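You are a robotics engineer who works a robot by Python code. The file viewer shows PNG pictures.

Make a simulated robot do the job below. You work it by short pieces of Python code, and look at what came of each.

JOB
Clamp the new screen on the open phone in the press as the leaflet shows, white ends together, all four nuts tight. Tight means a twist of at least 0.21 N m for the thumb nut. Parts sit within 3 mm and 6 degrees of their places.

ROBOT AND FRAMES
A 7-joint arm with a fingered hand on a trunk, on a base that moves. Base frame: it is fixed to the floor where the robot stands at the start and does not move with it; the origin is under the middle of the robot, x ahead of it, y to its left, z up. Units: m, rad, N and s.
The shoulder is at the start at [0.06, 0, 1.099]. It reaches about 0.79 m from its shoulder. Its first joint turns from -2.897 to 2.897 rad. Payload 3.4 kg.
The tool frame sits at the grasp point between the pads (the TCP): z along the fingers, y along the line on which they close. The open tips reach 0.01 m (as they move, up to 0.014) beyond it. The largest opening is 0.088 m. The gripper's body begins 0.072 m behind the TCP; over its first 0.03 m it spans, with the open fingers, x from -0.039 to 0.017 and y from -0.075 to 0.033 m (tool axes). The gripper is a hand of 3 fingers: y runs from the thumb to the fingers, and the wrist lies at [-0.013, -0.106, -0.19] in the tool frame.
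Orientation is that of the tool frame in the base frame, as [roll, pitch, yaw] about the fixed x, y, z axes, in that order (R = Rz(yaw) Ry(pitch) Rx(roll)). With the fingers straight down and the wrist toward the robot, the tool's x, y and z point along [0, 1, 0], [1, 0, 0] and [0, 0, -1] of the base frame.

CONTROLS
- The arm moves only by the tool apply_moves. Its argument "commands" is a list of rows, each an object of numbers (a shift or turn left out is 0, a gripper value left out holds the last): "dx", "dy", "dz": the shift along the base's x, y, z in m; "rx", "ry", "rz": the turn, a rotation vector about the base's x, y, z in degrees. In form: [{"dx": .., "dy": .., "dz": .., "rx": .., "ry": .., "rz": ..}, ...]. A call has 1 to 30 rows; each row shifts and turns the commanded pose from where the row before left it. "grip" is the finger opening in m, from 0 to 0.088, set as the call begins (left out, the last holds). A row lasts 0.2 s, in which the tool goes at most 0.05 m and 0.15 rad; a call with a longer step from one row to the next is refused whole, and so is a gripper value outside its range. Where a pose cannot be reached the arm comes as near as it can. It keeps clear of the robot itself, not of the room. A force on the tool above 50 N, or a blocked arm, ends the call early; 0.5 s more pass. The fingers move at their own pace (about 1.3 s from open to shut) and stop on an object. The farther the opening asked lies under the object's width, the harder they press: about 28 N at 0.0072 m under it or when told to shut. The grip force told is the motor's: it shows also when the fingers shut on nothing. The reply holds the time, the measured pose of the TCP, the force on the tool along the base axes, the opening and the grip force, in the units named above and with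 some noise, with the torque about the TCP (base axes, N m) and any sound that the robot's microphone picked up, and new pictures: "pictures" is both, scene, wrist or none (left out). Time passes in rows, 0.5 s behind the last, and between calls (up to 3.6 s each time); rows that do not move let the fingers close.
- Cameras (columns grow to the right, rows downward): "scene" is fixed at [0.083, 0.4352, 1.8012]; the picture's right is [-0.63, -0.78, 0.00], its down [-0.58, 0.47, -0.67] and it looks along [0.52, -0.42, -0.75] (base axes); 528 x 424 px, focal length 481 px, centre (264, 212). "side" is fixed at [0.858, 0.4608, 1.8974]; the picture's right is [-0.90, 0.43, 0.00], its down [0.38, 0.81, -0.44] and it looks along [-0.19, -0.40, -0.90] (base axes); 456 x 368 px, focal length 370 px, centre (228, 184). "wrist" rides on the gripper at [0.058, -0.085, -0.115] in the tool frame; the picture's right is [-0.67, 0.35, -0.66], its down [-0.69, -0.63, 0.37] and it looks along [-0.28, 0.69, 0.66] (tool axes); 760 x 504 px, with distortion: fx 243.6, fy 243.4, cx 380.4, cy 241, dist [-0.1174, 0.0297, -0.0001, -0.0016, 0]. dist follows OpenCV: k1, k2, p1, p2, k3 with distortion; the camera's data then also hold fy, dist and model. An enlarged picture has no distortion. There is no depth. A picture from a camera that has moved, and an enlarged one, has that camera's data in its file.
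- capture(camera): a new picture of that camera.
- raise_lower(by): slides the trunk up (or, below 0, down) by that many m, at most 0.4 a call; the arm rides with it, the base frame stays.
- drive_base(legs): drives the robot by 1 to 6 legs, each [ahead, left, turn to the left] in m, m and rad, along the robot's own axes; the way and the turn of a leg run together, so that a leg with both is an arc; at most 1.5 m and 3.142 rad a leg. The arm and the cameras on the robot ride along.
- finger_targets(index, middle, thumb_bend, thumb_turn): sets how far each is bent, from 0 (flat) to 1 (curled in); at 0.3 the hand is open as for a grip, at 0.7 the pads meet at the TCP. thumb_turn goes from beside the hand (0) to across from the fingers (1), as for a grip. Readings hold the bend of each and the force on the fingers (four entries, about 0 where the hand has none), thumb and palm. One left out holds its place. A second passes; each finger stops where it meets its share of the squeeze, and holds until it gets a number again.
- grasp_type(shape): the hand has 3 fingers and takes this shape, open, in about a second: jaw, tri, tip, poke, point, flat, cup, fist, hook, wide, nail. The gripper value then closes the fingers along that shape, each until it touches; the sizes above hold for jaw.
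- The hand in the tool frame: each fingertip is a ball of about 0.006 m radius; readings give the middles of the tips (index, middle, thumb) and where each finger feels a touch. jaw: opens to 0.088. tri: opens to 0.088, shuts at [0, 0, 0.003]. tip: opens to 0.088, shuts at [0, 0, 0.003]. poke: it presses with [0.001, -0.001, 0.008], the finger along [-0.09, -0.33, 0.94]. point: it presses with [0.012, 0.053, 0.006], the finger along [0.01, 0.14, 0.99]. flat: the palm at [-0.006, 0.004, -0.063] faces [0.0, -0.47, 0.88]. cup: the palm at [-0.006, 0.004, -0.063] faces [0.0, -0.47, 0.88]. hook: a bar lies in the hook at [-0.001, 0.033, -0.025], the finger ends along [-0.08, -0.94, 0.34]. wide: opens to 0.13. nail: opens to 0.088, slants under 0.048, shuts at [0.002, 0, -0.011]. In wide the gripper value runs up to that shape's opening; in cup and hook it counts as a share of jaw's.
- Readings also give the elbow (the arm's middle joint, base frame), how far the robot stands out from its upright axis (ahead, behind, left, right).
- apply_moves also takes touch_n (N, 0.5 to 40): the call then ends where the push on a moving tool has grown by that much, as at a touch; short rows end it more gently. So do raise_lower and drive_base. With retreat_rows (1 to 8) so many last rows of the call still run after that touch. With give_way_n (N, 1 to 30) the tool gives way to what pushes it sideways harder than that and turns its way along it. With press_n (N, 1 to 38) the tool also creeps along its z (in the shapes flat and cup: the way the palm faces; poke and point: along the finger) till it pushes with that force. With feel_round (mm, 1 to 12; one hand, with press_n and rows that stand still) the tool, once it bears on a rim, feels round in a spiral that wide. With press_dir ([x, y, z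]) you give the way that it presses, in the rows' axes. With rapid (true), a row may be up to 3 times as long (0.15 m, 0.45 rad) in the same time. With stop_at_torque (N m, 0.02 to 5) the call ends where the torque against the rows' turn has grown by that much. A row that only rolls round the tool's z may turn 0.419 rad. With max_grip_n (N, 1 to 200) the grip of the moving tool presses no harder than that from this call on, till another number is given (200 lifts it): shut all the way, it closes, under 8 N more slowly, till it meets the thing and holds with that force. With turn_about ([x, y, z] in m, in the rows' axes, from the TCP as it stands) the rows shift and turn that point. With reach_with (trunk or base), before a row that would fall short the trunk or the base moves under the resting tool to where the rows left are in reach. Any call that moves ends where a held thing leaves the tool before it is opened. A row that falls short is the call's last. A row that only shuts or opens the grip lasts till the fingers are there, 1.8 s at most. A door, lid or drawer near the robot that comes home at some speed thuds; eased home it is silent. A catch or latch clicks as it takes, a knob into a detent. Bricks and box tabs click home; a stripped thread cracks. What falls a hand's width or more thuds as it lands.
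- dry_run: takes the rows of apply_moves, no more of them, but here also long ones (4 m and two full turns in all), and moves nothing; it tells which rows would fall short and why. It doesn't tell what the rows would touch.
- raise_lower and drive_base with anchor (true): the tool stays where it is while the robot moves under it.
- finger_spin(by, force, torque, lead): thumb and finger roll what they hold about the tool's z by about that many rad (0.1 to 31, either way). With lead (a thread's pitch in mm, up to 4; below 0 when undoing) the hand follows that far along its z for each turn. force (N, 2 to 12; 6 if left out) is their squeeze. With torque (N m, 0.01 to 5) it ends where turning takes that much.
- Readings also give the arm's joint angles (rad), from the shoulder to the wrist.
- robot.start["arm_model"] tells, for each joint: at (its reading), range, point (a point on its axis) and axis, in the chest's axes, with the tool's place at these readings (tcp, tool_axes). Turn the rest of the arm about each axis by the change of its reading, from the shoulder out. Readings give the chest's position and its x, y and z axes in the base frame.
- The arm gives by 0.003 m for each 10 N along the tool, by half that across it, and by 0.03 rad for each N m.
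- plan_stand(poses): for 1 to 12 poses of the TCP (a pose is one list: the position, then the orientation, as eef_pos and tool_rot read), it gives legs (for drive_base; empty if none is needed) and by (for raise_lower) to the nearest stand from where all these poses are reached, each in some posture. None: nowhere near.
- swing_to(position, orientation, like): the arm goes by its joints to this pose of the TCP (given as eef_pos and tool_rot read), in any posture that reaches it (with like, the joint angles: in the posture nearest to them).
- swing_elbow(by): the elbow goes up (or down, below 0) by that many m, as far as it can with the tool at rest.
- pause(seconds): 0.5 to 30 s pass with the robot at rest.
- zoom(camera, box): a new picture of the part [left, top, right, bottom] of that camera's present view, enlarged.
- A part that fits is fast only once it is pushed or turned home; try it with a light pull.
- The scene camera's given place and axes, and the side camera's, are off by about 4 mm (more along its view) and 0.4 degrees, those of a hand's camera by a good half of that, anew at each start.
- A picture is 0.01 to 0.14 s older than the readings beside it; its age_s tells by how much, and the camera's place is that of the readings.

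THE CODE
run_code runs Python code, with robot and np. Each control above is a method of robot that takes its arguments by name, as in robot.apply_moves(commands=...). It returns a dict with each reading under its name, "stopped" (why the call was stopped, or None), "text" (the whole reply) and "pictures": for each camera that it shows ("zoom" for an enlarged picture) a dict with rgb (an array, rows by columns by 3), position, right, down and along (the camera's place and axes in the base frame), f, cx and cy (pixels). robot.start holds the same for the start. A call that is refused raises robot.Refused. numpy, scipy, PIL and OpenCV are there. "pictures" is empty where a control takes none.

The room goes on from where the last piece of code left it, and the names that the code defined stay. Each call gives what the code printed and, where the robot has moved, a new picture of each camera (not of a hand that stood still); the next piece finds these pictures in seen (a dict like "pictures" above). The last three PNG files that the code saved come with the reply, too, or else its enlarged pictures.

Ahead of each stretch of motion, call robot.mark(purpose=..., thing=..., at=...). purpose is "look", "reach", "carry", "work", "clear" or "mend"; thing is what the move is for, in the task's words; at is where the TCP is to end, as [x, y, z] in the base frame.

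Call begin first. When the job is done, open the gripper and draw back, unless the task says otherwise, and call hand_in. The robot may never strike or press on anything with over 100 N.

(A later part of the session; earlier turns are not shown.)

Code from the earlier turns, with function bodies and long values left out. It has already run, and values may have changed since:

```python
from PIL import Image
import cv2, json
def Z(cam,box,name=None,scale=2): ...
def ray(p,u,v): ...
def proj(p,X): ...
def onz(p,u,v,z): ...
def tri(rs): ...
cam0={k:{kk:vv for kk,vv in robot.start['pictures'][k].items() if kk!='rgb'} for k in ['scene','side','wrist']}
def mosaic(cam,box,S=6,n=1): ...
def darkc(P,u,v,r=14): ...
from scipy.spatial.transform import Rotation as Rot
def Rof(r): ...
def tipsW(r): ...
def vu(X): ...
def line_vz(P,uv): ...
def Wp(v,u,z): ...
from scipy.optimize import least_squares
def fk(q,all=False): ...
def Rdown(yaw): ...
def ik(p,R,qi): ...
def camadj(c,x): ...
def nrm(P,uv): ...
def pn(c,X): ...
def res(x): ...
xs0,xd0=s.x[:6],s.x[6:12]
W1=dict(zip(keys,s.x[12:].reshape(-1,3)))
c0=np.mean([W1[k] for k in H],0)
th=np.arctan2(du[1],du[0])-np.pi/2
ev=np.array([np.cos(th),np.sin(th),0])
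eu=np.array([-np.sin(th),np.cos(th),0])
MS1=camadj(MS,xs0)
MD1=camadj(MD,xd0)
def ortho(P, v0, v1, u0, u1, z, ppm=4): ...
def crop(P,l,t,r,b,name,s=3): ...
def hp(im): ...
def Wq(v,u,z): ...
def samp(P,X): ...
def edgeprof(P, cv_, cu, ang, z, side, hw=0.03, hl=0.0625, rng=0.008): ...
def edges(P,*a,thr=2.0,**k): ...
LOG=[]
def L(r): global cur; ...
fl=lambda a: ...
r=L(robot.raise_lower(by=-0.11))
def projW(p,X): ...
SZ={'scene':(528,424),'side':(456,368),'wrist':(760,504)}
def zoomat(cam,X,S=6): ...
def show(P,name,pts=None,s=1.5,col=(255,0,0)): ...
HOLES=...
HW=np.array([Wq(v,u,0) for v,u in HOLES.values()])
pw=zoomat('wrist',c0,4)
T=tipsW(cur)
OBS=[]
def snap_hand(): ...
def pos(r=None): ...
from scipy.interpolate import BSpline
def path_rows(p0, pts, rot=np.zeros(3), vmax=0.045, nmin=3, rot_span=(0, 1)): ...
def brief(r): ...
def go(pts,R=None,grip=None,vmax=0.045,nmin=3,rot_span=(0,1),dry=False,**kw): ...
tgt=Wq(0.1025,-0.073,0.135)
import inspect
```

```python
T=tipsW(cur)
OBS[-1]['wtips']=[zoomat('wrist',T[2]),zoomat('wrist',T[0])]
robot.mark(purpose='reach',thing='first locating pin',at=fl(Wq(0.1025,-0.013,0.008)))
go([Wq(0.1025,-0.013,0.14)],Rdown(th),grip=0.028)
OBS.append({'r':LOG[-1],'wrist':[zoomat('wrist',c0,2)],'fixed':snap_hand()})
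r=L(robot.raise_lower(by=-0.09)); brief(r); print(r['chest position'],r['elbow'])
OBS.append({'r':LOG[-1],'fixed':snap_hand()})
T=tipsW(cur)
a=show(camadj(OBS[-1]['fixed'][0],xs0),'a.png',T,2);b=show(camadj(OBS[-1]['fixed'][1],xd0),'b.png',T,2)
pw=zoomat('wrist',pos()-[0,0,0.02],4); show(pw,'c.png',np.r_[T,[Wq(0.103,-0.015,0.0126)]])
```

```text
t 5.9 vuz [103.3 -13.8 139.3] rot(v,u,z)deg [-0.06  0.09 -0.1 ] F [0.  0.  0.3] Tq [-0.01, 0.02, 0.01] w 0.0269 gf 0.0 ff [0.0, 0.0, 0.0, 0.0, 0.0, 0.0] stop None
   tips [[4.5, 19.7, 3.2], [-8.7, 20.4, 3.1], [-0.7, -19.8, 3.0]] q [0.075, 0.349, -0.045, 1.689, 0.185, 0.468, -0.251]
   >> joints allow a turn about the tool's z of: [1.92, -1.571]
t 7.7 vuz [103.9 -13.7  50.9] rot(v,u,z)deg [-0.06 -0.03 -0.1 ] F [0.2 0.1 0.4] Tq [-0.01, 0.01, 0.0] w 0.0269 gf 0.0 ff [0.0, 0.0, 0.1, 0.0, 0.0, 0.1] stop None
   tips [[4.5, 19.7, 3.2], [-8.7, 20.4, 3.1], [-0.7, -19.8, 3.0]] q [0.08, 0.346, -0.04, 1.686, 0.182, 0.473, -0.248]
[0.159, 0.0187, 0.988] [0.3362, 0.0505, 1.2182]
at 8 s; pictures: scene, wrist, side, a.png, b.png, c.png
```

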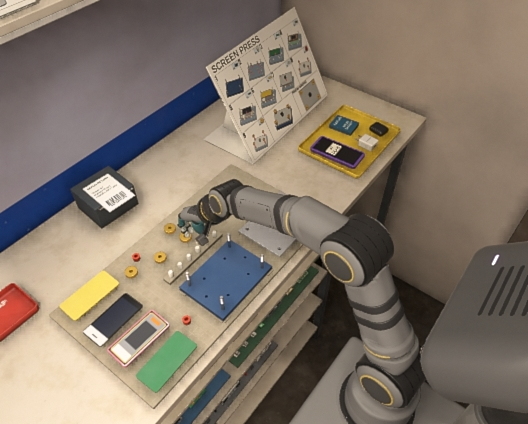

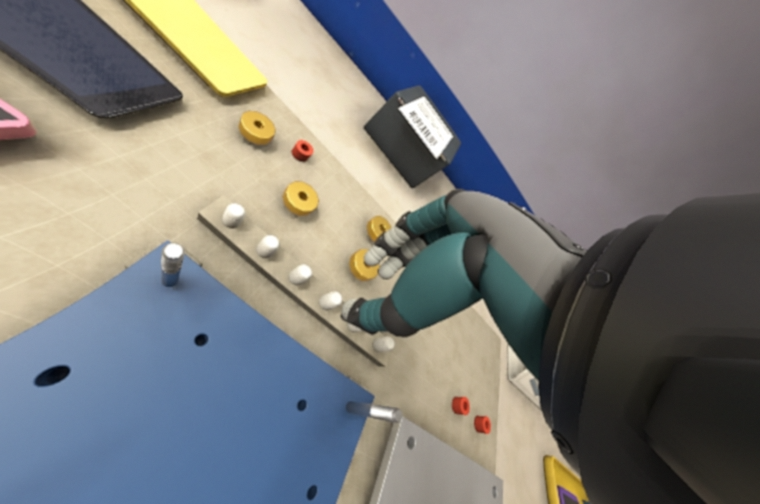

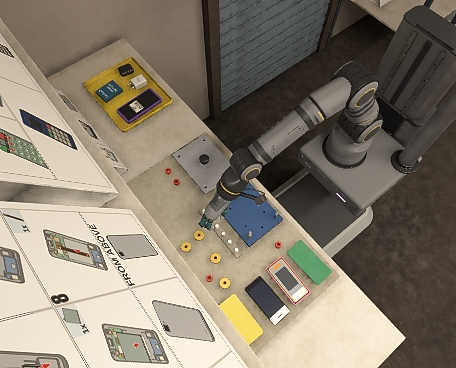

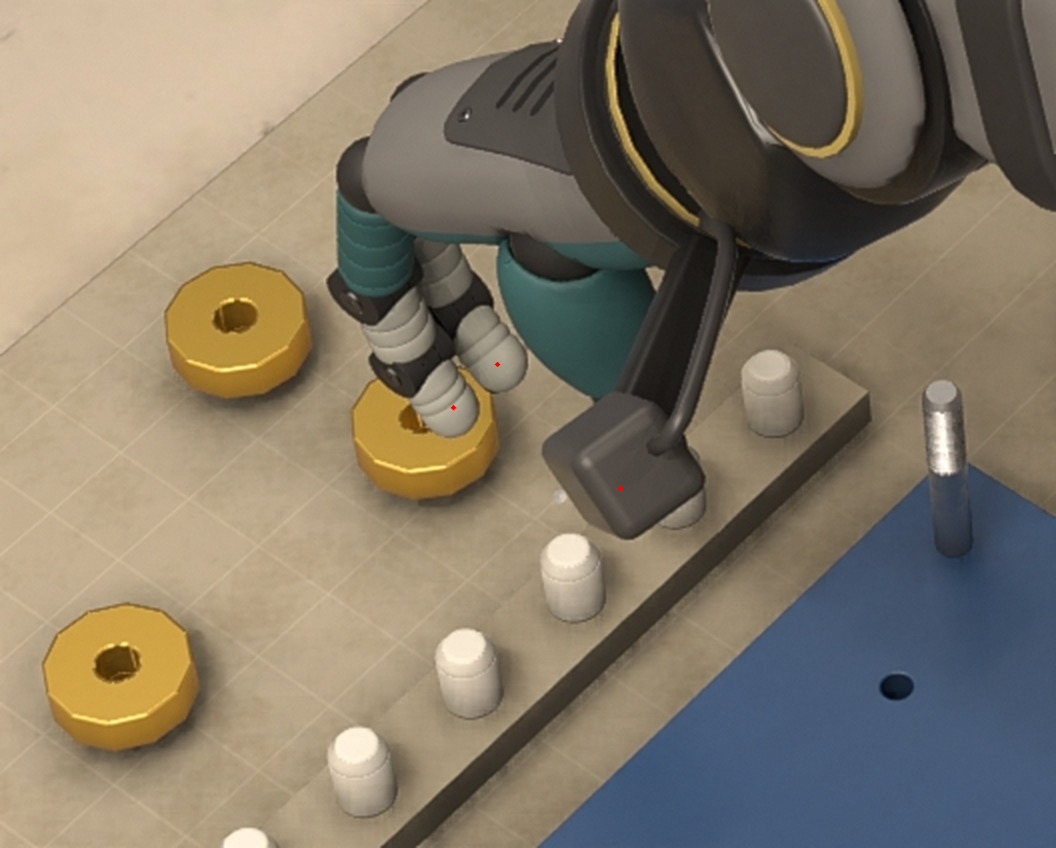

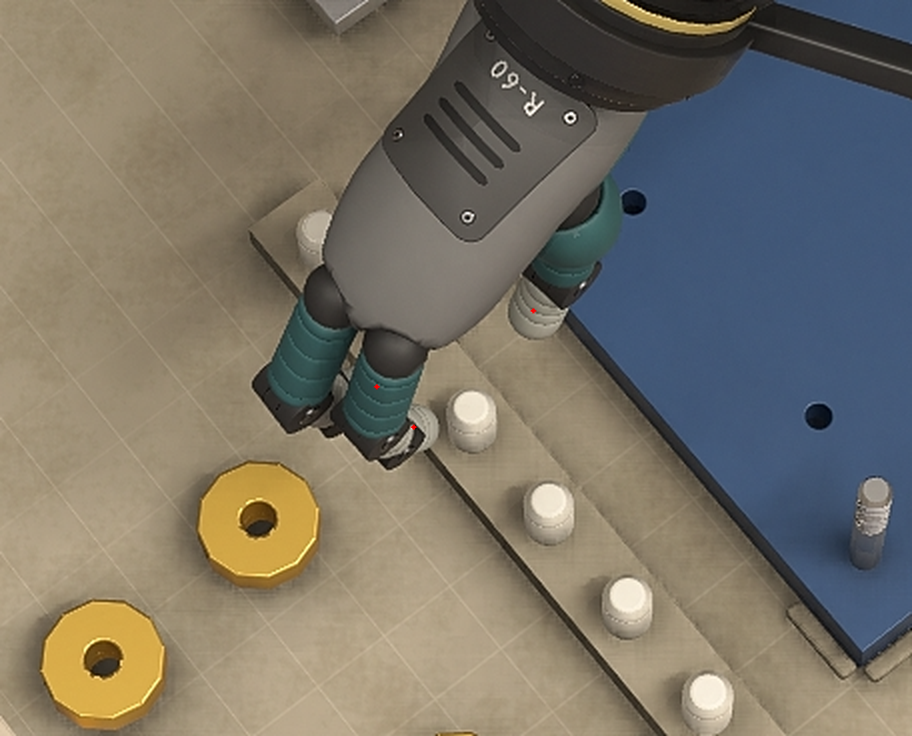

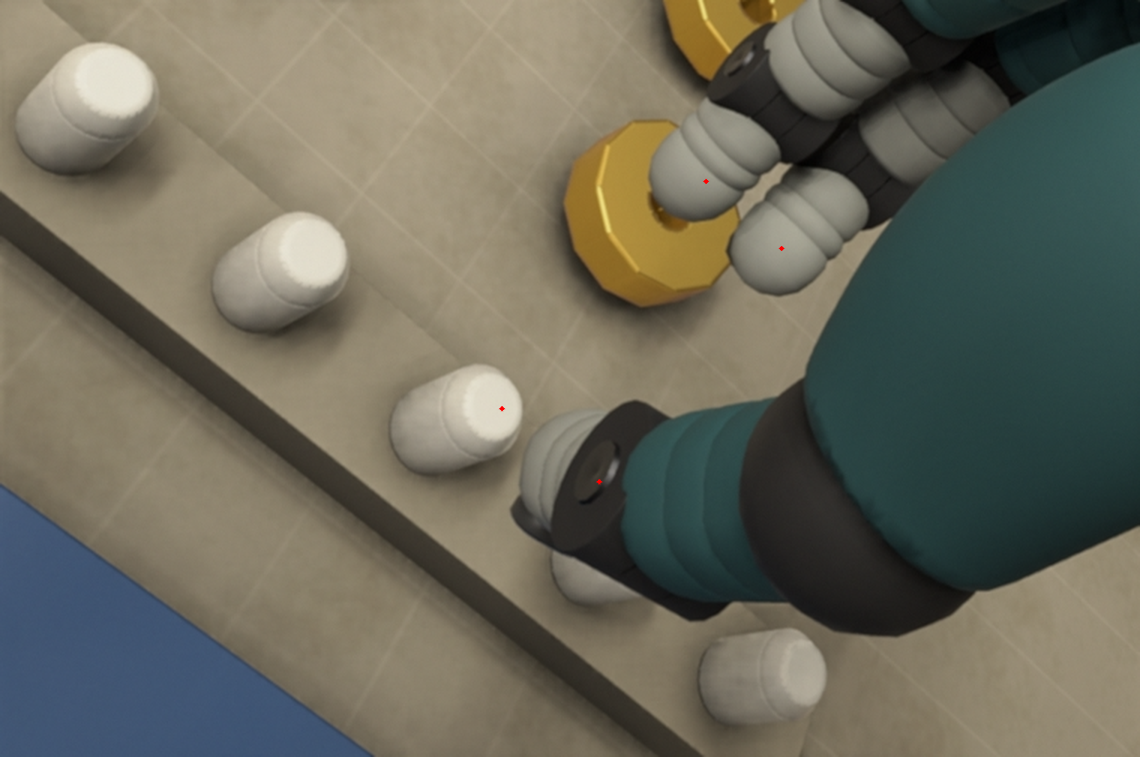

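```python
def fitcirc(p,w=None):
    A=np.c_[2*p,np.ones(len(p))];b=(p**2).sum(1);s=np.linalg.lstsq(A,b,rcond=None)[0]
    c=s[:2];r=np.sqrt(max(s[2]+c@c,1e-12));return c,r,np.linalg.norm(p-c,axis=1)-r
def inview(P,X,m=3):
    q=np.atleast_2d(proj(P,X));h,w=P['rgb'].shape[:2]
    return bool(np.all((np.atleast_2d(X)-P['position'])@P['along']>0.02) and np.all(q>m) and np.all(q[:,0]<w-m) and np.all(q[:,1]<h-m))
def findhole(P,v,u,z=0,rad=0.0033,search=0.009):
    # dark round hole on the plane z; gives the centre (v,u), its radius and the rms of the rim
    g=np.arange(-search-rad,search+rad,0.0001);V,U=np.meshgrid(v+g,u+g,indexing='ij')
    if not inview(P,Wq(v,u,z),12): return None
    im=samp(P,Wq(V,U,np.full(V.shape,z)))[...,2]
    bg=np.median(im);m=(im<0.55*bg).astype(np.uint8)
    n,lab,st,ce=cv2.connectedComponentsWithStats(m)
    A=np.pi*(rad/0.0001)**2
    cand=[i for i in range(1,n) if 0.7*A<st[i,4]<1.35*A]
    if not cand: return None
    i=min(cand,key=lambda i:np.hypot(*(ce[i]-len(g)/2)))
    cn=max(cv2.findContours((lab==i).astype(np.uint8),cv2.RETR_EXTERNAL,cv2.CHAIN_APPROX_NONE)[0],key=len)[:,0,::-1]*0.0001+g[0]
    c,r,e=fitcirc(cn)
    if e.std()>0.0002: return None
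    return np.array([v,u])+c,r,e.std()
def holeobs(P,search=0.009):
    o=[]
    for k,(v,u) in HOLES.items():
        f=findhole(P,v,u,search=search)
        if f: o.append((k,np.array([v,u,0.]),nrm(P,proj(P,Wq(*f[0],0))),f))
    return o
OBS[2]['wrist']=[zoomat('wrist',Wq(*HOLES[k],0),4) for k in('h_p','h_xp','h_xm','h_m')]+[pw]
for ob in OBS:
    for P in ob['wrist']:
        print([(k,np.round((f[0]-X[:2])*1000,2).tolist(),round(f[1]*1000,2)) for k,X,n,f in holeobs(P)])
print([(k,np.round((f[0]-X[:2])*1000,2).tolist(),round(f[1]*1000,2)) for k,X,n,f in holeobs(MS1)])
print([(k,np.round((f[0]-X[:2])*1000,2).tolist(),round(f[1]*1000,2)) for k,X,n,f in holeobs(MD1)])
for ob in OBS:
    P=ob['wrist'][0];R=Rof(ob['r']);print(R.T@(P['position']-pos(ob['r'])),R.T@P['right'],R.T@P['along'])
pz=zoomat('wrist',Wq(0.12,0.06,0),2);OBS[2]['wrist'].append(pz)
LM={k:(vu(W1[k])-[0,0,c0[2]]) for k in W1}
show(pz,'a.png',np.array([W1[k] for k in W1 if k[0] in 'nrs' or k.startswith('pin')]),1.5)
show(OBS[1]['wrist'][0],'b.png',np.array([W1[k] for k in W1 if k[0] in 'nrs' or k.startswith('pin')]),1.5);
```

```text
[('h_m', [1.08, 2.96], np.float64(2.96)), ('h_nm', [1.18, 2.75], np.float64(3.06)), ('h_xm', [1.15, 2.98], np.float64(2.95)), ('h_xp', [1.32, 3.13], np.float64(2.99)), ('h_np', [1.3, 2.9], np.float64(3.1)), ('h_p', [1.37, 3.04], np.float64(3.04))]
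[('h_m', [-0.31, 2.71], np.float64(3.01)), ('h_nm', [-0.22, 2.54], np.float64(3.09)), ('h_xm', [-0.37, 2.6], np.float64(3.04)), ('h_xp', [-0.35, 2.68], np.float64(3.11)), ('h_np', [-0.27, 2.53], np.float64(3.19)), ('h_p', [-0.33, 2.54], np.float64(3.2))]
[('h_p', [-0.81, 1.44], np.float64(3.3))]
[('h_xp', [-0.8, 1.42], np.float64(3.21))]
[('h_xm', [-0.91, 1.31], np.float64(3.1))]
[('h_m', [-0.98, 1.44], np.float64(3.06)), ('h_xm', [-0.91, 1.31], np.float64(3.1))]
[]
[('h_m', [0.03, 0.11], np.float64(3.07)), ('h_nm', [0.07, -0.02], np.float64(3.08)), ('h_xm', [-0.03, 0.07], np.float64(3.07)), ('h_xp', [-0.04, 0.1], np.float64(3.11)), ('h_np', [0.07, 0.03], np.float64(3.11)), ('h_p', [0.01, 0.0], np.float64(3.11))]
[('h_m', [-0.04, -0.01], np.float64(3.13)), ('h_nm', [0.01, -0.04], np.float64(3.16)), ('h_xm', [-0.07, -0.13], np.float64(3.16)), ('h_xp', [-0.07, -0.03], np.float64(3.19)), ('h_np', [0.03, 0.03], np.float64(3.17)), ('h_p', [-0.04, -0.04], np.float64(3.18))]
[ 0.0585 -0.0853 -0.1141] [-0.6704  0.3475 -0.6556] [-0.2842  0.6958  0.6595]
[ 0.0592 -0.0862 -0.1149] [-0.6705  0.3468 -0.6559] [-0.2857  0.6953  0.6595]
[ 0.0578 -0.0863 -0.1143] [-0.6707  0.3472 -0.6554] [-0.286   0.6943  0.6604]
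at 8 s; pictures: a.png, b.png
```

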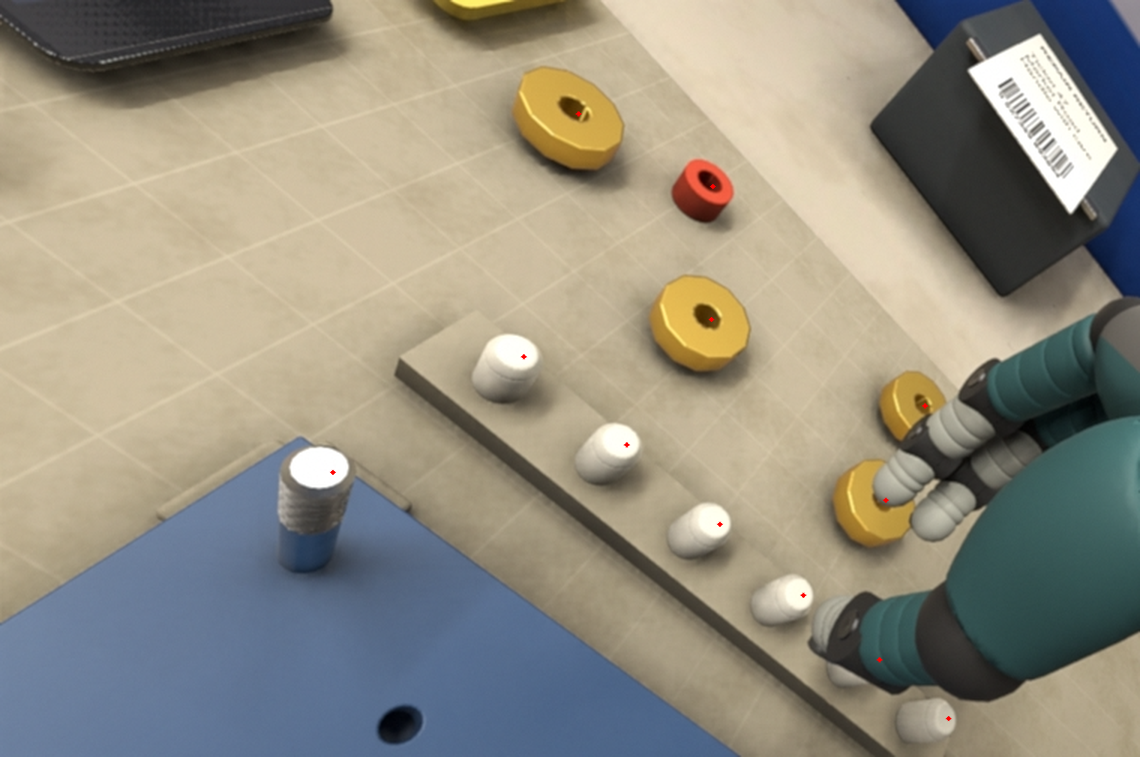

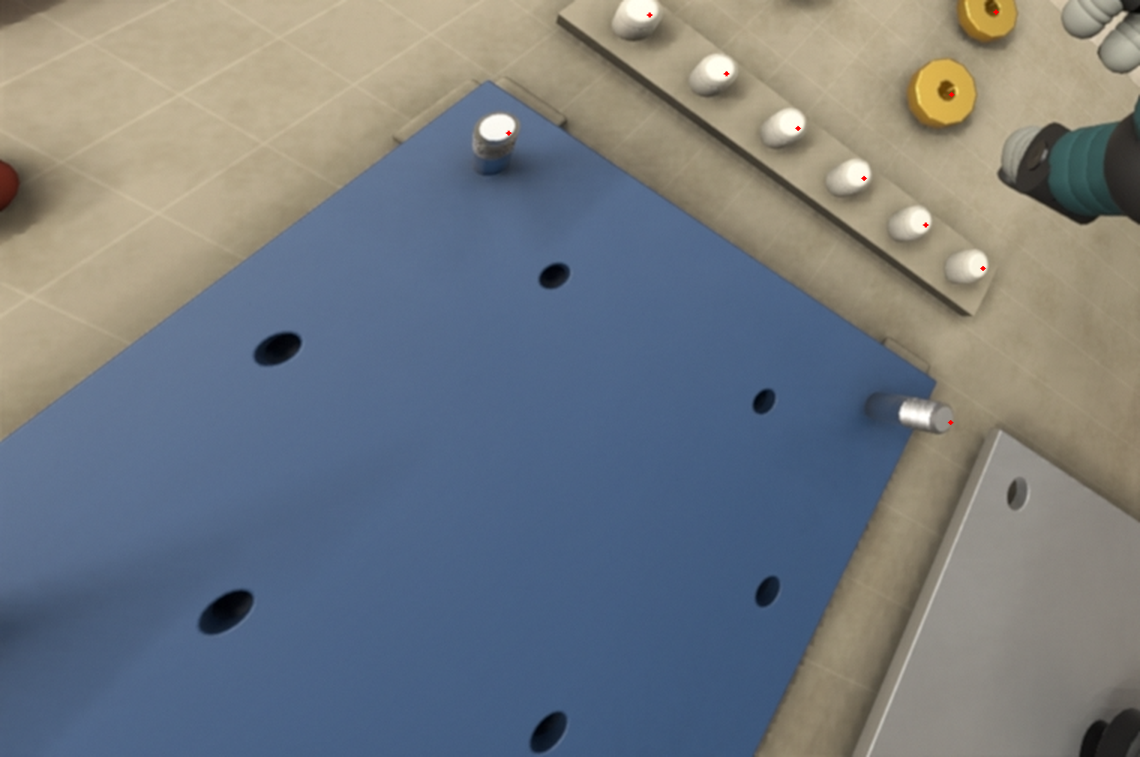

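```python
def Bof(P):
    B=np.array([P['right'],P['down'],P['along']],float);U,_,Vt=np.linalg.svd(B);return (U@Vt).T
def wadj(P,x=None):
    x=xw if x is None else x
    B=Bof(P);d=dict(P);d['position']=np.array(P['position'])+B@x[:3]
    d['right'],d['down'],d['along']=(B@Rot.from_rotvec(x[3:6]).as_matrix()).T
    return d
WO=[]
for ob in OBS:
    for P in ob['wrist']:
        for k,X,n,f in holeobs(P): WO.append((P,Wq(*X),n,0.3/1000))
def man(P,k,uv,s=1.5,sig=1.0): WO.append((P,k,nrm(P,((uv[0]+0.5)/s-0.5,(uv[1]+0.5)/s-0.5)),sig/P['f']))
STUD={'s_xm':(0.05,-0.07),'s_nm':(-0.05,-0.07),'s_np':(-0.05,0.07),'s_xp':(0.05,0.07)}
man(pz,Wq(0.05,0.07,0.048),(319,467));man(pz,W1['n4'],(573.5,109));man(pz,W1['n3'],(707,316));man(pz,W1['r3'],(708.5,180))
P=OBS[1]['wrist'][0];man(P,Wq(0.05,0.07,0.048),(497,127));man(P,Wq(0.05,-0.07,0.048),(944,418));man(P,W1['n2'],(946.5,90))
P=OBS[0]['wrist'][0];man(P,Wq(-0.05,0.07,0.048),(327,180));man(P,Wq(-0.05,-0.07,0.048),(743,568));man(P,W1['p_xp'],(984,605.5))
def resw(x): return np.concatenate([(pn(wadj(P,x),X)-n)/s for P,X,n,s in WO]+[x[:3]/0.004,x[3:]/0.005])
s=least_squares(resw,np.zeros(6),x_scale=0.001);xw=s.x;print(xw*1000,s.cost,np.round(s.fun,1))
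for ob in OBS:
    for P in ob['wrist']:
        print([(k,np.round((f[0]-X[:2])*1000,2).tolist()) for k,X,n,f in holeobs(wadj(P))])
T=tipsW(cur)
show(wadj(pw),'c.png',np.r_[T,[Wq(0.103,u,0.0126) for u in(-0.075,-0.015,0.015,0.045)]]);
```

```text
[ 0.3454 -0.734   1.1799 -4.5619  2.085  -7.8089] 395.98587518108775 [  1.9   0.3  -1.   -1.6   3.3  -1.9   3.8  -5.3  -1.   -5.4   1.1  -7.8  -0.2   6.   -2.2   6.3   2.2   5.9   7.7   6.5   1.9   7.8   4.4   5.4
  -1.9  -3.1   1.9  -1.2  -4.5  -2.9  -8.2 -10.   -4.7  -3.    3.9  -2.9   0.1   2.5   1.   -1.2   0.7  -0.1   1.4   1.1   1.1   1.9  -1.4   1.9
   0.6   1.4   0.4  -2.   -0.    0.4   0.2   0.8   0.1  -0.2   0.3  -0.9   0.4  -1.6]
[('h_m', [-0.19, 0.18]), ('h_nm', [-0.07, -0.21]), ('h_xm', [-0.67, 0.08]), ('h_xp', [-1.14, -0.32]), ('h_np', [-0.47, -0.56]), ('h_p', [-0.99, -0.73])]
[('h_m', [0.21, 0.16]), ('h_nm', [0.18, 0.07]), ('h_xm', [0.19, 0.32]), ('h_xp', [0.07, 0.53]), ('h_np', [0.16, 0.25]), ('h_p', [0.08, 0.29])]
[('h_p', [-0.04, -0.09])]
[('h_xp', [-0.06, 0.02])]
[('h_xm', [0.01, -0.27])]
[('h_m', [-0.14, -0.52]), ('h_xm', [0.0, -0.28])]
[]
[('h_xp', [-0.13, 0.03])]
at 8 s; pictures: c.png
```

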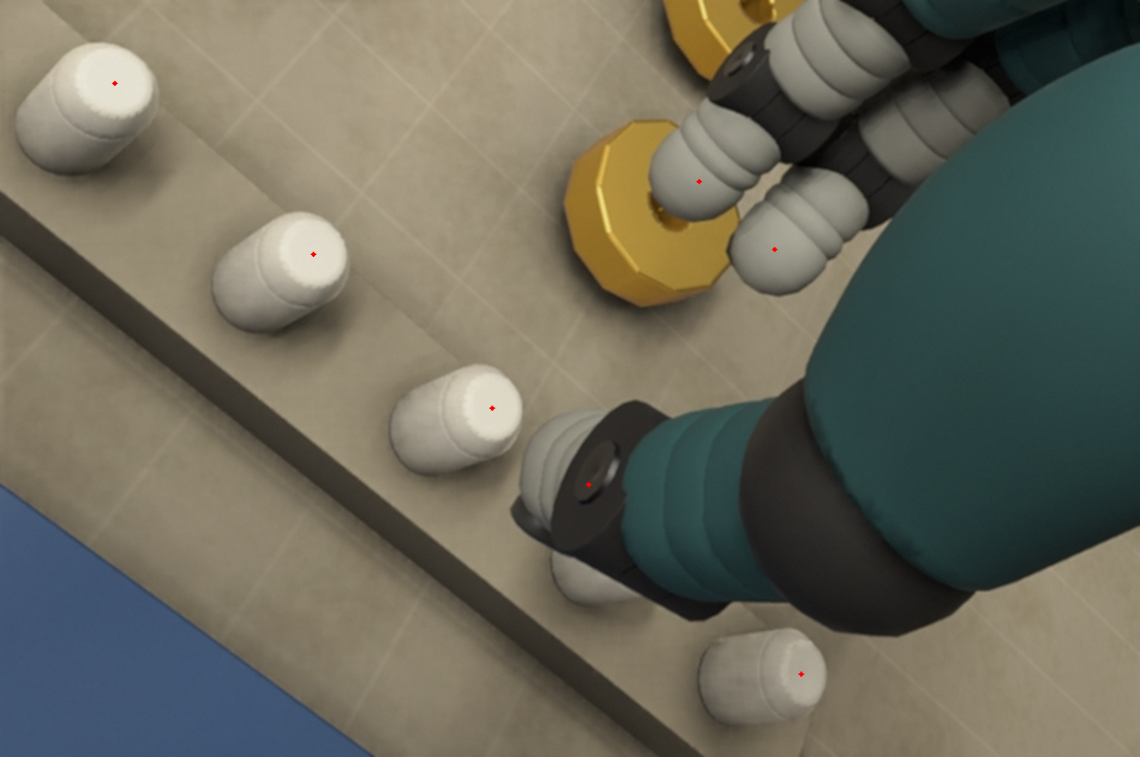

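```python
def resw2(x):
    R=Rot.from_rotvec(x[9:12]).as_matrix()
    return np.concatenate([(pn(wadj(P,x[:6]),c0+x[6:9]+R@(X-c0))-n)/s for P,X,n,s in WO]+[x[:3]/0.003,x[3:6]/0.005,x[6:9]/0.0007,x[9:11]/0.0005,x[11:]/0.01])
s=least_squares(resw2,np.zeros(12),x_scale=0.001);print(s.x*1000,s.cost,np.round(s.fun,1))
for ob in OBS:
    ids=[id(P) for P in ob['wrist']];sub=[w for w in WO if id(w[0]) in ids]
    f=lambda x:np.concatenate([(pn(camadj(wadj(P,s.x[:6]),x),X)-n)/sg for P,X,n,sg in sub])
    t=least_squares(f,np.zeros(6),x_scale=0.001);print(t.x*1000,t.cost,len(sub))
```

```text
[-0.1284 -0.6768  1.2333 -4.2878  2.4374 -8.823  -0.1276  0.0765 -0.4011 -3.5351 -1.7567  1.2852] 344.39370214627536 [  3.3  -0.4   0.2  -1.7   4.3  -2.4   4.   -4.7  -0.5  -4.4   1.2  -6.4  -0.1   5.6  -2.9   5.7   1.5   5.1   5.5   6.2   1.    6.7   2.7   5.5
  -0.1  -2.    0.6  -0.7  -3.8  -3.4  -5.8 -10.   -3.9  -3.5   2.7  -2.3  -1.    2.6   0.5  -0.9   0.4  -0.1   1.    1.1   0.2   1.8  -1.6   1.7
   0.5   1.2   0.2  -1.7   0.1   0.1   0.8   0.3  -0.   -0.2   0.4  -0.9   0.5  -1.8  -0.2   0.1  -0.6  -7.1  -3.5   0.1]
[-2.149  -1.1208  1.1891  4.832  -1.9838 -4.4712] 1.1162819764737977 9
[-0.1714 -2.8916  0.8934  9.8103 -1.2579 -2.6896] 8.991342256812285 9
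[ 0.5712 -1.6024  0.5704  9.3193  2.0256 -0.9758] 9.216014635911229 10
at 8 s; pictures: none, as the robot has not moved
```

```python
vid={id(P):i for i,ob in enumerate(OBS) for P in ob['wrist']}
def camadj_tcp(P,x,ctr):
    R=Rot.from_rotvec(x[3:6]).as_matrix();d=dict(P)
    d['position']=ctr+x[:3]+R@(P['position']-ctr)
    for k in('right','down','along'): d[k]=R@P[k]
    return d
def resw3(x):
    R=Rot.from_rotvec(x[9:12]).as_matrix();V=x[12:].reshape(-1,6)
    r=[(pn(camadj(wadj(P,x[:6]),V[vid[id(P)]]),c0+x[6:9]+R@(X-c0))-n)/s for P,X,n,s in WO]
    return np.concatenate(r+[x[:3]/0.003,x[3:6]/0.005,x[6:9]/0.0007,x[9:11]/0.001,x[11:12]/0.005,(V[:,:3]/0.0004).ravel(),(V[:,3:]/0.001).ravel()])
s=least_squares(resw3,np.zeros(30),x_scale=0.001);print((s.x*1000).reshape(-1,6),s.cost,np.round(s.fun,1))
xw=s.x[:6]
P=camadj(wadj(pw),s.x[24:30])
show(P,'c.png',np.r_[T,[Wq(0.103,u,0.0126) for u in(-0.075,-0.015,0.015,0.045)]]);
for r in LOG: print(r['eef_pos'],r['tool_rot'],r['chest position'],r['chest axes'][2],r['robot x, y, heading'])
```

```text
[[ 1.4725  0.76    0.8655 -1.4922 -0.7944 -1.756 ]
 [-0.057   0.0885 -0.0031 -0.2658  0.064   0.3957]
 [-0.5024 -0.3275  0.2377 -0.8639  0.2127 -0.5332]
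 [ 0.1537 -0.29   -0.0053 -0.101  -0.3883 -0.5227]
 [ 0.3673  0.5886 -0.2314  0.898   0.2426  1.0739]] 28.237125555508964 [ 1.2  0.4 -1.  -0.2  1.2 -0.2  1.   0.2 -1.3  0.2 -0.6 -0.1  1.1 -0.8 -2.1 -0.3  0.2 -1.2  2.1  1.2 -0.5  0.3  0.1  0.4 -0.8 -0.2 -0.1  1.  -0.7
 -0.3  0.7 -0.1 -0.8 -0.4  2.  -0.7 -1.6  1.9 -0.   0.6  0.   0.5  0.5  2.2 -0.6  0.6 -1.8  0.1 -0.1  0.6 -0.1 -0.1 -0.4 -0.2  0.   0.1  0.5  0.3
  0.3 -0.3 -0.2 -0.4 -0.1  0.1 -0.  -0.3  0.1  0.1 -1.3 -0.8  0.6  0.4 -0.7 -0.   0.9  1.5 -0.6 -0.9  0.2 -0.5 -0.1 -0.4 -0.5  0.9  0.2  1.1]
[0.4494, -0.0736, 1.1522] [3.141, 0.001, 1.803] [0.1574, 0.0173, 1.0979] [-0.0019, 0.0001, 1.0] [0.1601, 0.0162, 0.229]
[0.4487, -0.0735, 1.1323] [3.141, 0.001, 1.803] [0.1574, 0.019, 1.0796] [-0.0011, 0.0002, 1.0] [0.16, 0.0161, 0.229]
[0.7277, 0.1174, 1.0136] [-3.14, 0.001, 1.803] [0.159, 0.0188, 1.08] [-0.0003, 0.0004, 1.0] [0.16, 0.0161, 0.229]
[0.7282, 0.1176, 0.9252] [3.141, 0.001, 1.803] [0.159, 0.0187, 0.988] [-0.0002, 0.0004, 1.0] [0.16, 0.0161, 0.229]
at 8 s; pictures: c.png
```

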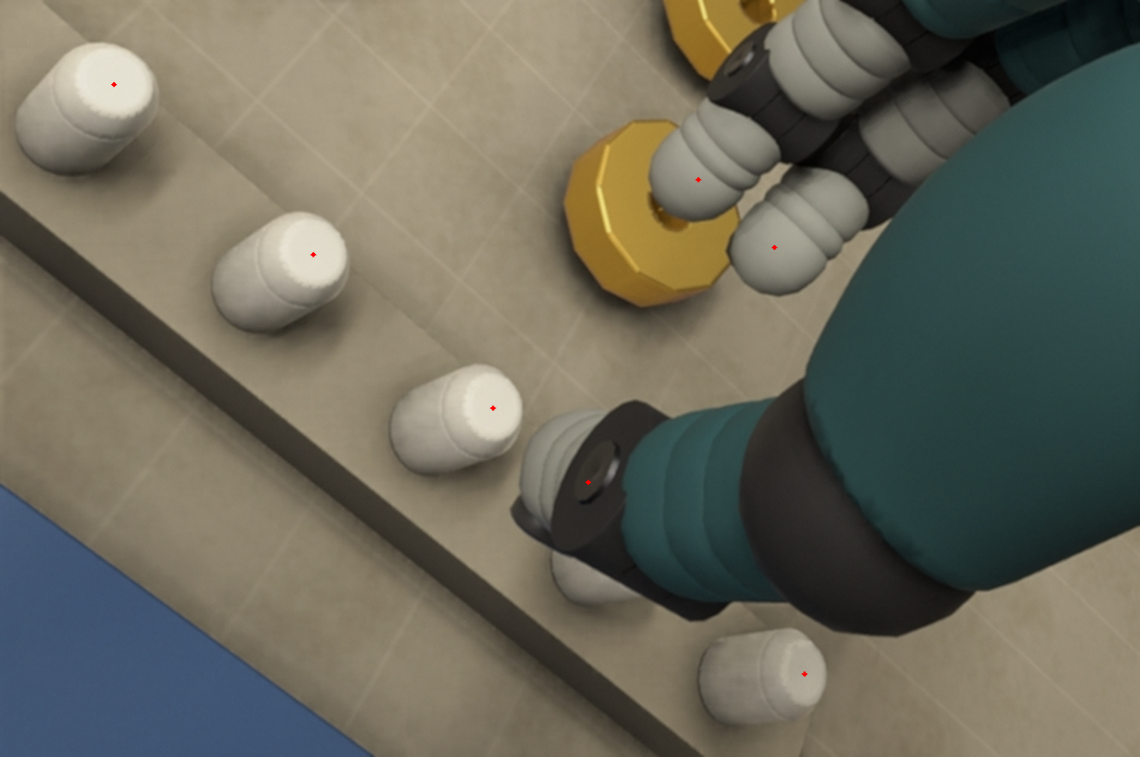

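```python
TC=[]
def wcam(): return robot.capture(camera='wrist')['pictures']['wrist']
for ob in OBS:
    P=ob['wrist'][0];TC.append(Rof(ob['r']).T@(P['position']-pos(ob['r'])))
def pvuz(X): return (vu(np.asarray(X))-[0,0,c0[2]])
def dW(dv,du,dz): return ev*dv+eu*du+np.array([0,0,dz])
def rel(dv,du,dz,**k): return go([pos()+dW(dv,du,dz)],**k)
r=rel(-0.0011,0.0007,-0.0425,vmax=0.02,pictures='none')
def three(X=None,pts=None,Sw=6,name='a.png',s=1.0):
    X=pos() if X is None else X
    a=camadj(zoomat('scene',X),xs0);b=camadj(zoomat('side',X),xd0);w=wadj(zoomat('wrist',X,Sw))
    A=show(a,None,pts,2)[212:636,290:766];B=show(b,None,pts,2.3)[211:635,286:762];Wd=show(w,None,pts,848/504)[:,240:1040]
    B=cv2.resize(B,(A.shape[1],A.shape[0]))
    im=np.hstack([np.vstack([A,B])[:Wd.shape[0]],Wd[:848]])
    Image.fromarray(im).save(name);return a,b,w
v3=three(pts=tipsW(cur))
```

```text
t 9.2 vuz [103.1 -13.5   7.1] rot(v,u,z)deg [-0.06  0.09 -0.1 ] F [ 0.6  0.1 -0.5] Tq [0.02, 0.01, 0.02] w 0.0269 gf 0.1 ff [0.0, 0.1, 0.1, 0.0, 0.1, 0.0] stop None
   tips [[4.5, 19.7, 3.2], [-8.7, 20.4, 3.1], [-0.7, -19.8, 3.0]] q [0.105, 0.407, -0.01, 1.747, 0.211, 0.351, -0.288]
   >> joints allow a turn about the tool's z of: [2.094, -1.745]
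at 9 s; pictures: scene, wrist, side, a.png
```

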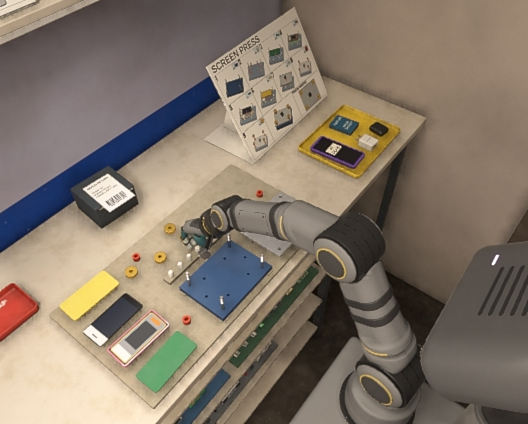

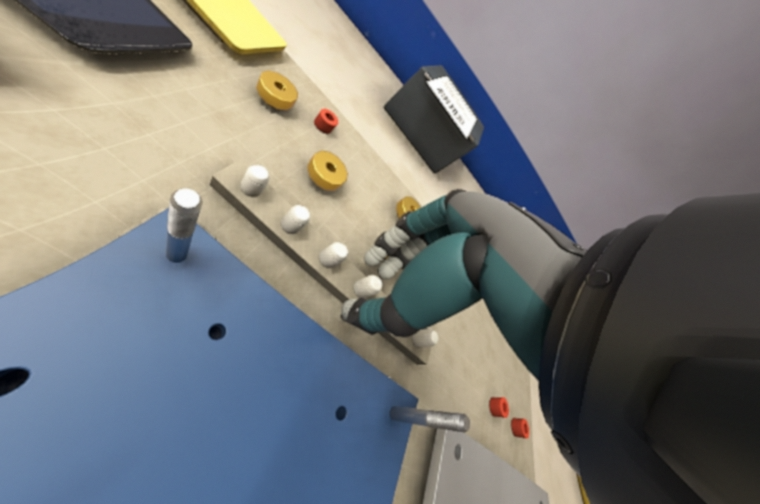

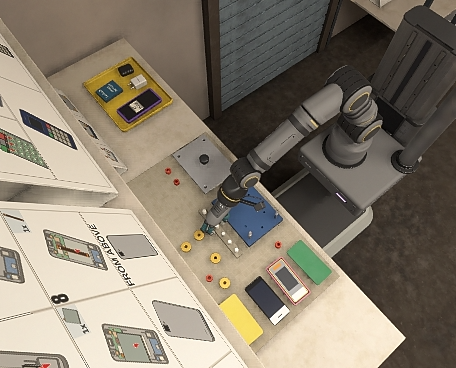

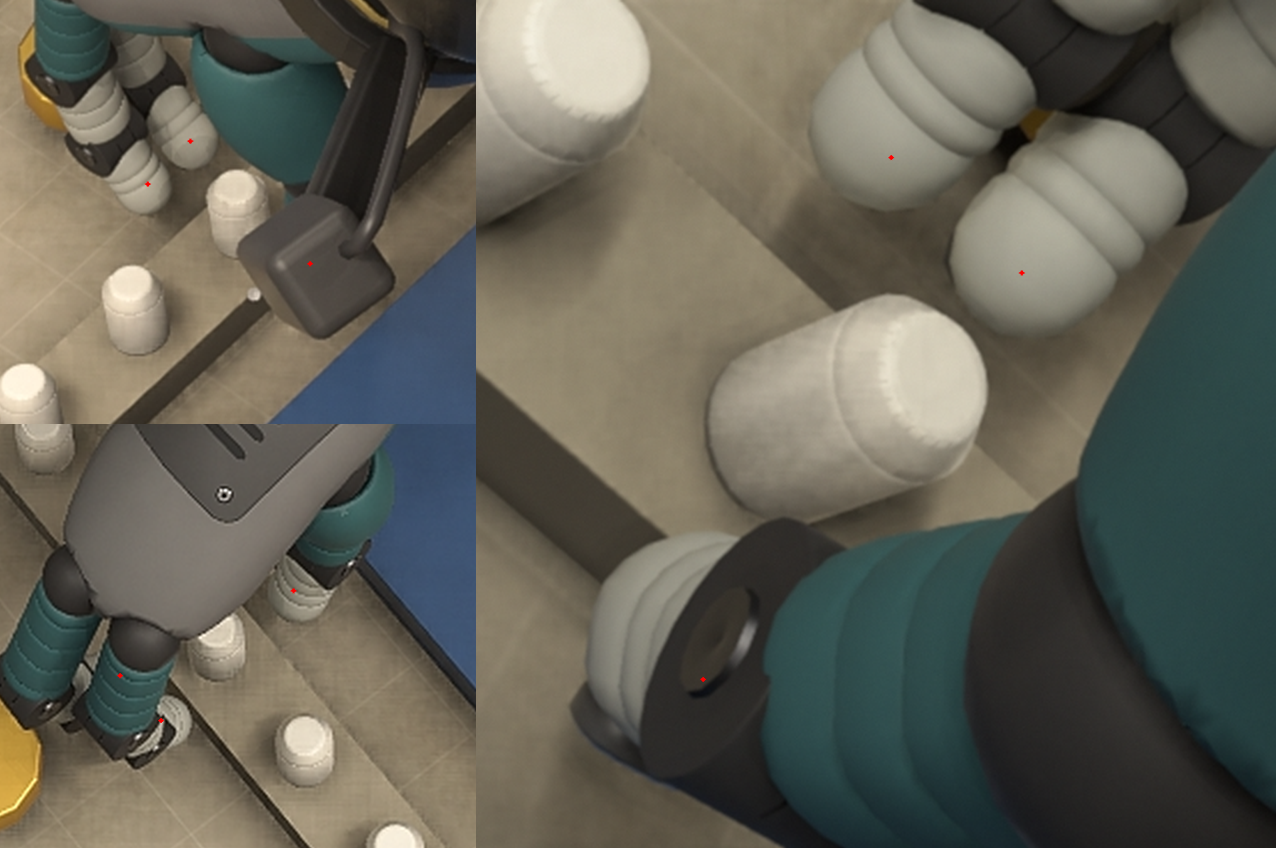

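```python
_L=L
def L(r):
    r=_L(r); P=r['pictures'].get('wrist') or wcam(); LOG[-1]['wc']={k:v for k,v in P.items() if k!='rgb'}
    TC.append(Rof(r).T@(P['position']-pos(r))); return r
TC.append(Rof(cur).T@(wcam()['position']-pos()))
def grip(w,n=1,**k):
    r=L(robot.apply_moves(commands=[{'dx':0.0}]*n,grip=w,pictures='none',**k)); brief(r); return r
pre3=v3
r=grip(0.0,max_grip_n=14)
v3=three(pts=tipsW(cur)); print(np.array(TC)*1000)
```

```text
t 11.0 vuz [102.8 -13.6   7.4] rot(v,u,z)deg [-0.06 -0.03 -0.1 ] F [-0.8 -0.1  0.2] Tq [-0.03, 0.0, -0.01] w 0.0039 gf 9.7 ff [6.4, 6.1, 0.1, 0.0, 10.0, 0.0] stop None
   tips [[4.9, 6.8, 3.6], [-7.9, 9.3, 4.5], [0.7, -7.4, 1.8]] q [0.105, 0.407, -0.01, 1.747, 0.211, 0.353, -0.286]
   >> mean force: [-0.43, 0.06, -0.04]
   >> touch: [[0.0022, 0.0041, 0.0032], [-0.007, 0.006, 0.0033], [-0.0008, -0.0047, 0.0028]]
   >> joints allow a turn about the tool's z of: [2.094, -1.745]
[[  58.5121  -85.3332 -114.1092]
 [  59.1817  -86.2474 -114.922 ]
 [  57.8201  -86.3187 -114.3091]
 [  59.5758  -85.7439 -115.4232]
 [  59.5758  -85.4915 -115.6103]]
at 11 s; pictures: scene, wrist, side, a.png
```

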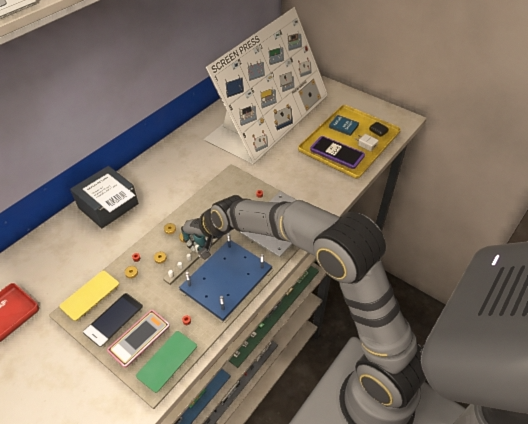

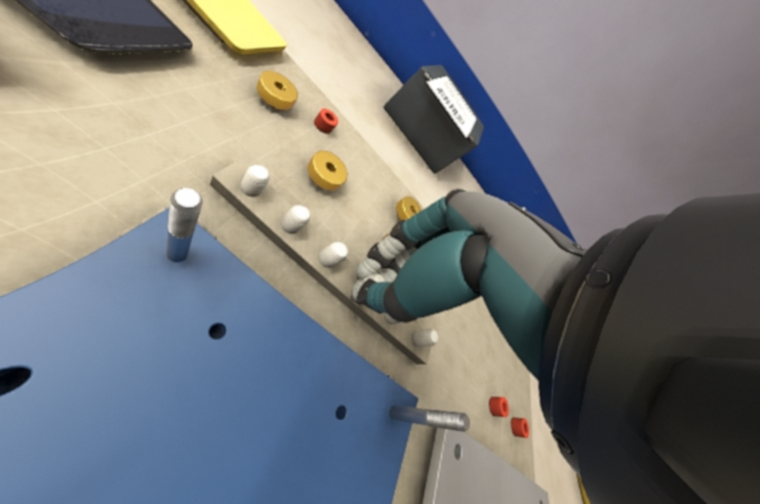

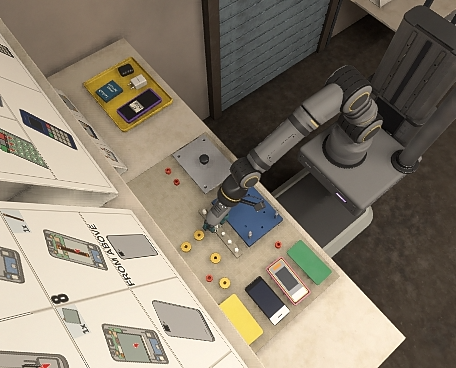

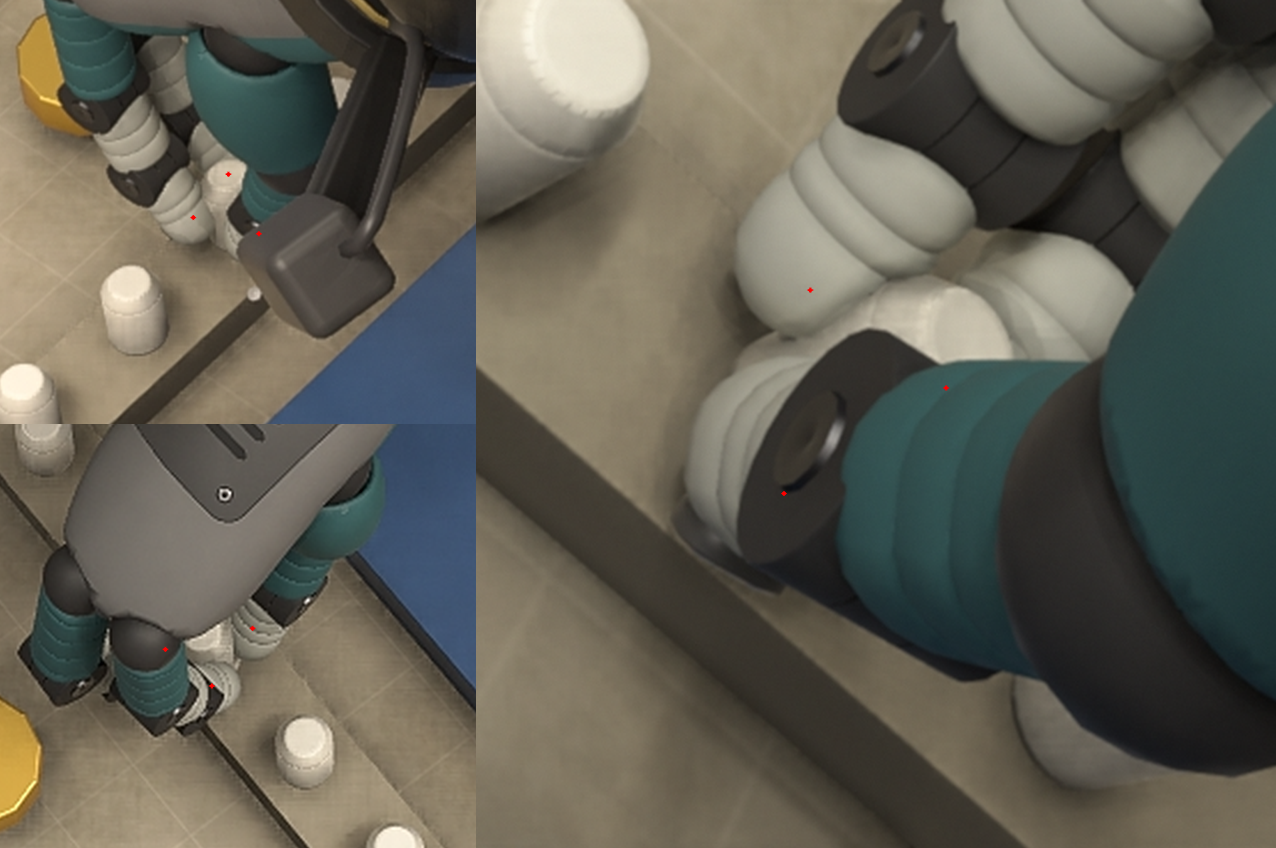

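```python
robot.mark(purpose='carry',thing='first locating pin',at=fl(Wq(0.0355,-0.034,0.011)))
p0=pos()
r=go([p0+[0,0,0.016],p0+[0,0,0.032],Wq(0.0355,-0.034,0.042),Wq(0.0355,-0.034,0.028)],vmax=0.025,pictures='none')
v3=three(X=pos()-[0,0,0.012],pts=HW)
```

```text
t 12.9 vuz [ 35.7 -32.5  29.6] rot(v,u,z)deg [-0.06 -0.09 -0.1 ] F [0.  0.  0.2] Tq [0.0, 0.03, -0.02] w 0.0045 gf 13.5 ff [8.3, 9.1, 0.0, 0.0, 11.6, 0.0] stop None
   tips [[4.9, 6.8, 3.6], [-9.8, 9.1, 3.5], [0.3, -6.9, 2.1]] q [0.216, 0.154, 0.028, 2.021, 0.333, 0.346, -0.469]
   >> touch: [[0.0018, 0.0044, 0.0031], [-0.0072, 0.0059, 0.0029], [-0.0009, -0.0037, 0.0018]]
   >> joints allow a turn about the tool's z of: [0.0, -2.443]
at 13 s; pictures: scene, wrist, side, a.png
```

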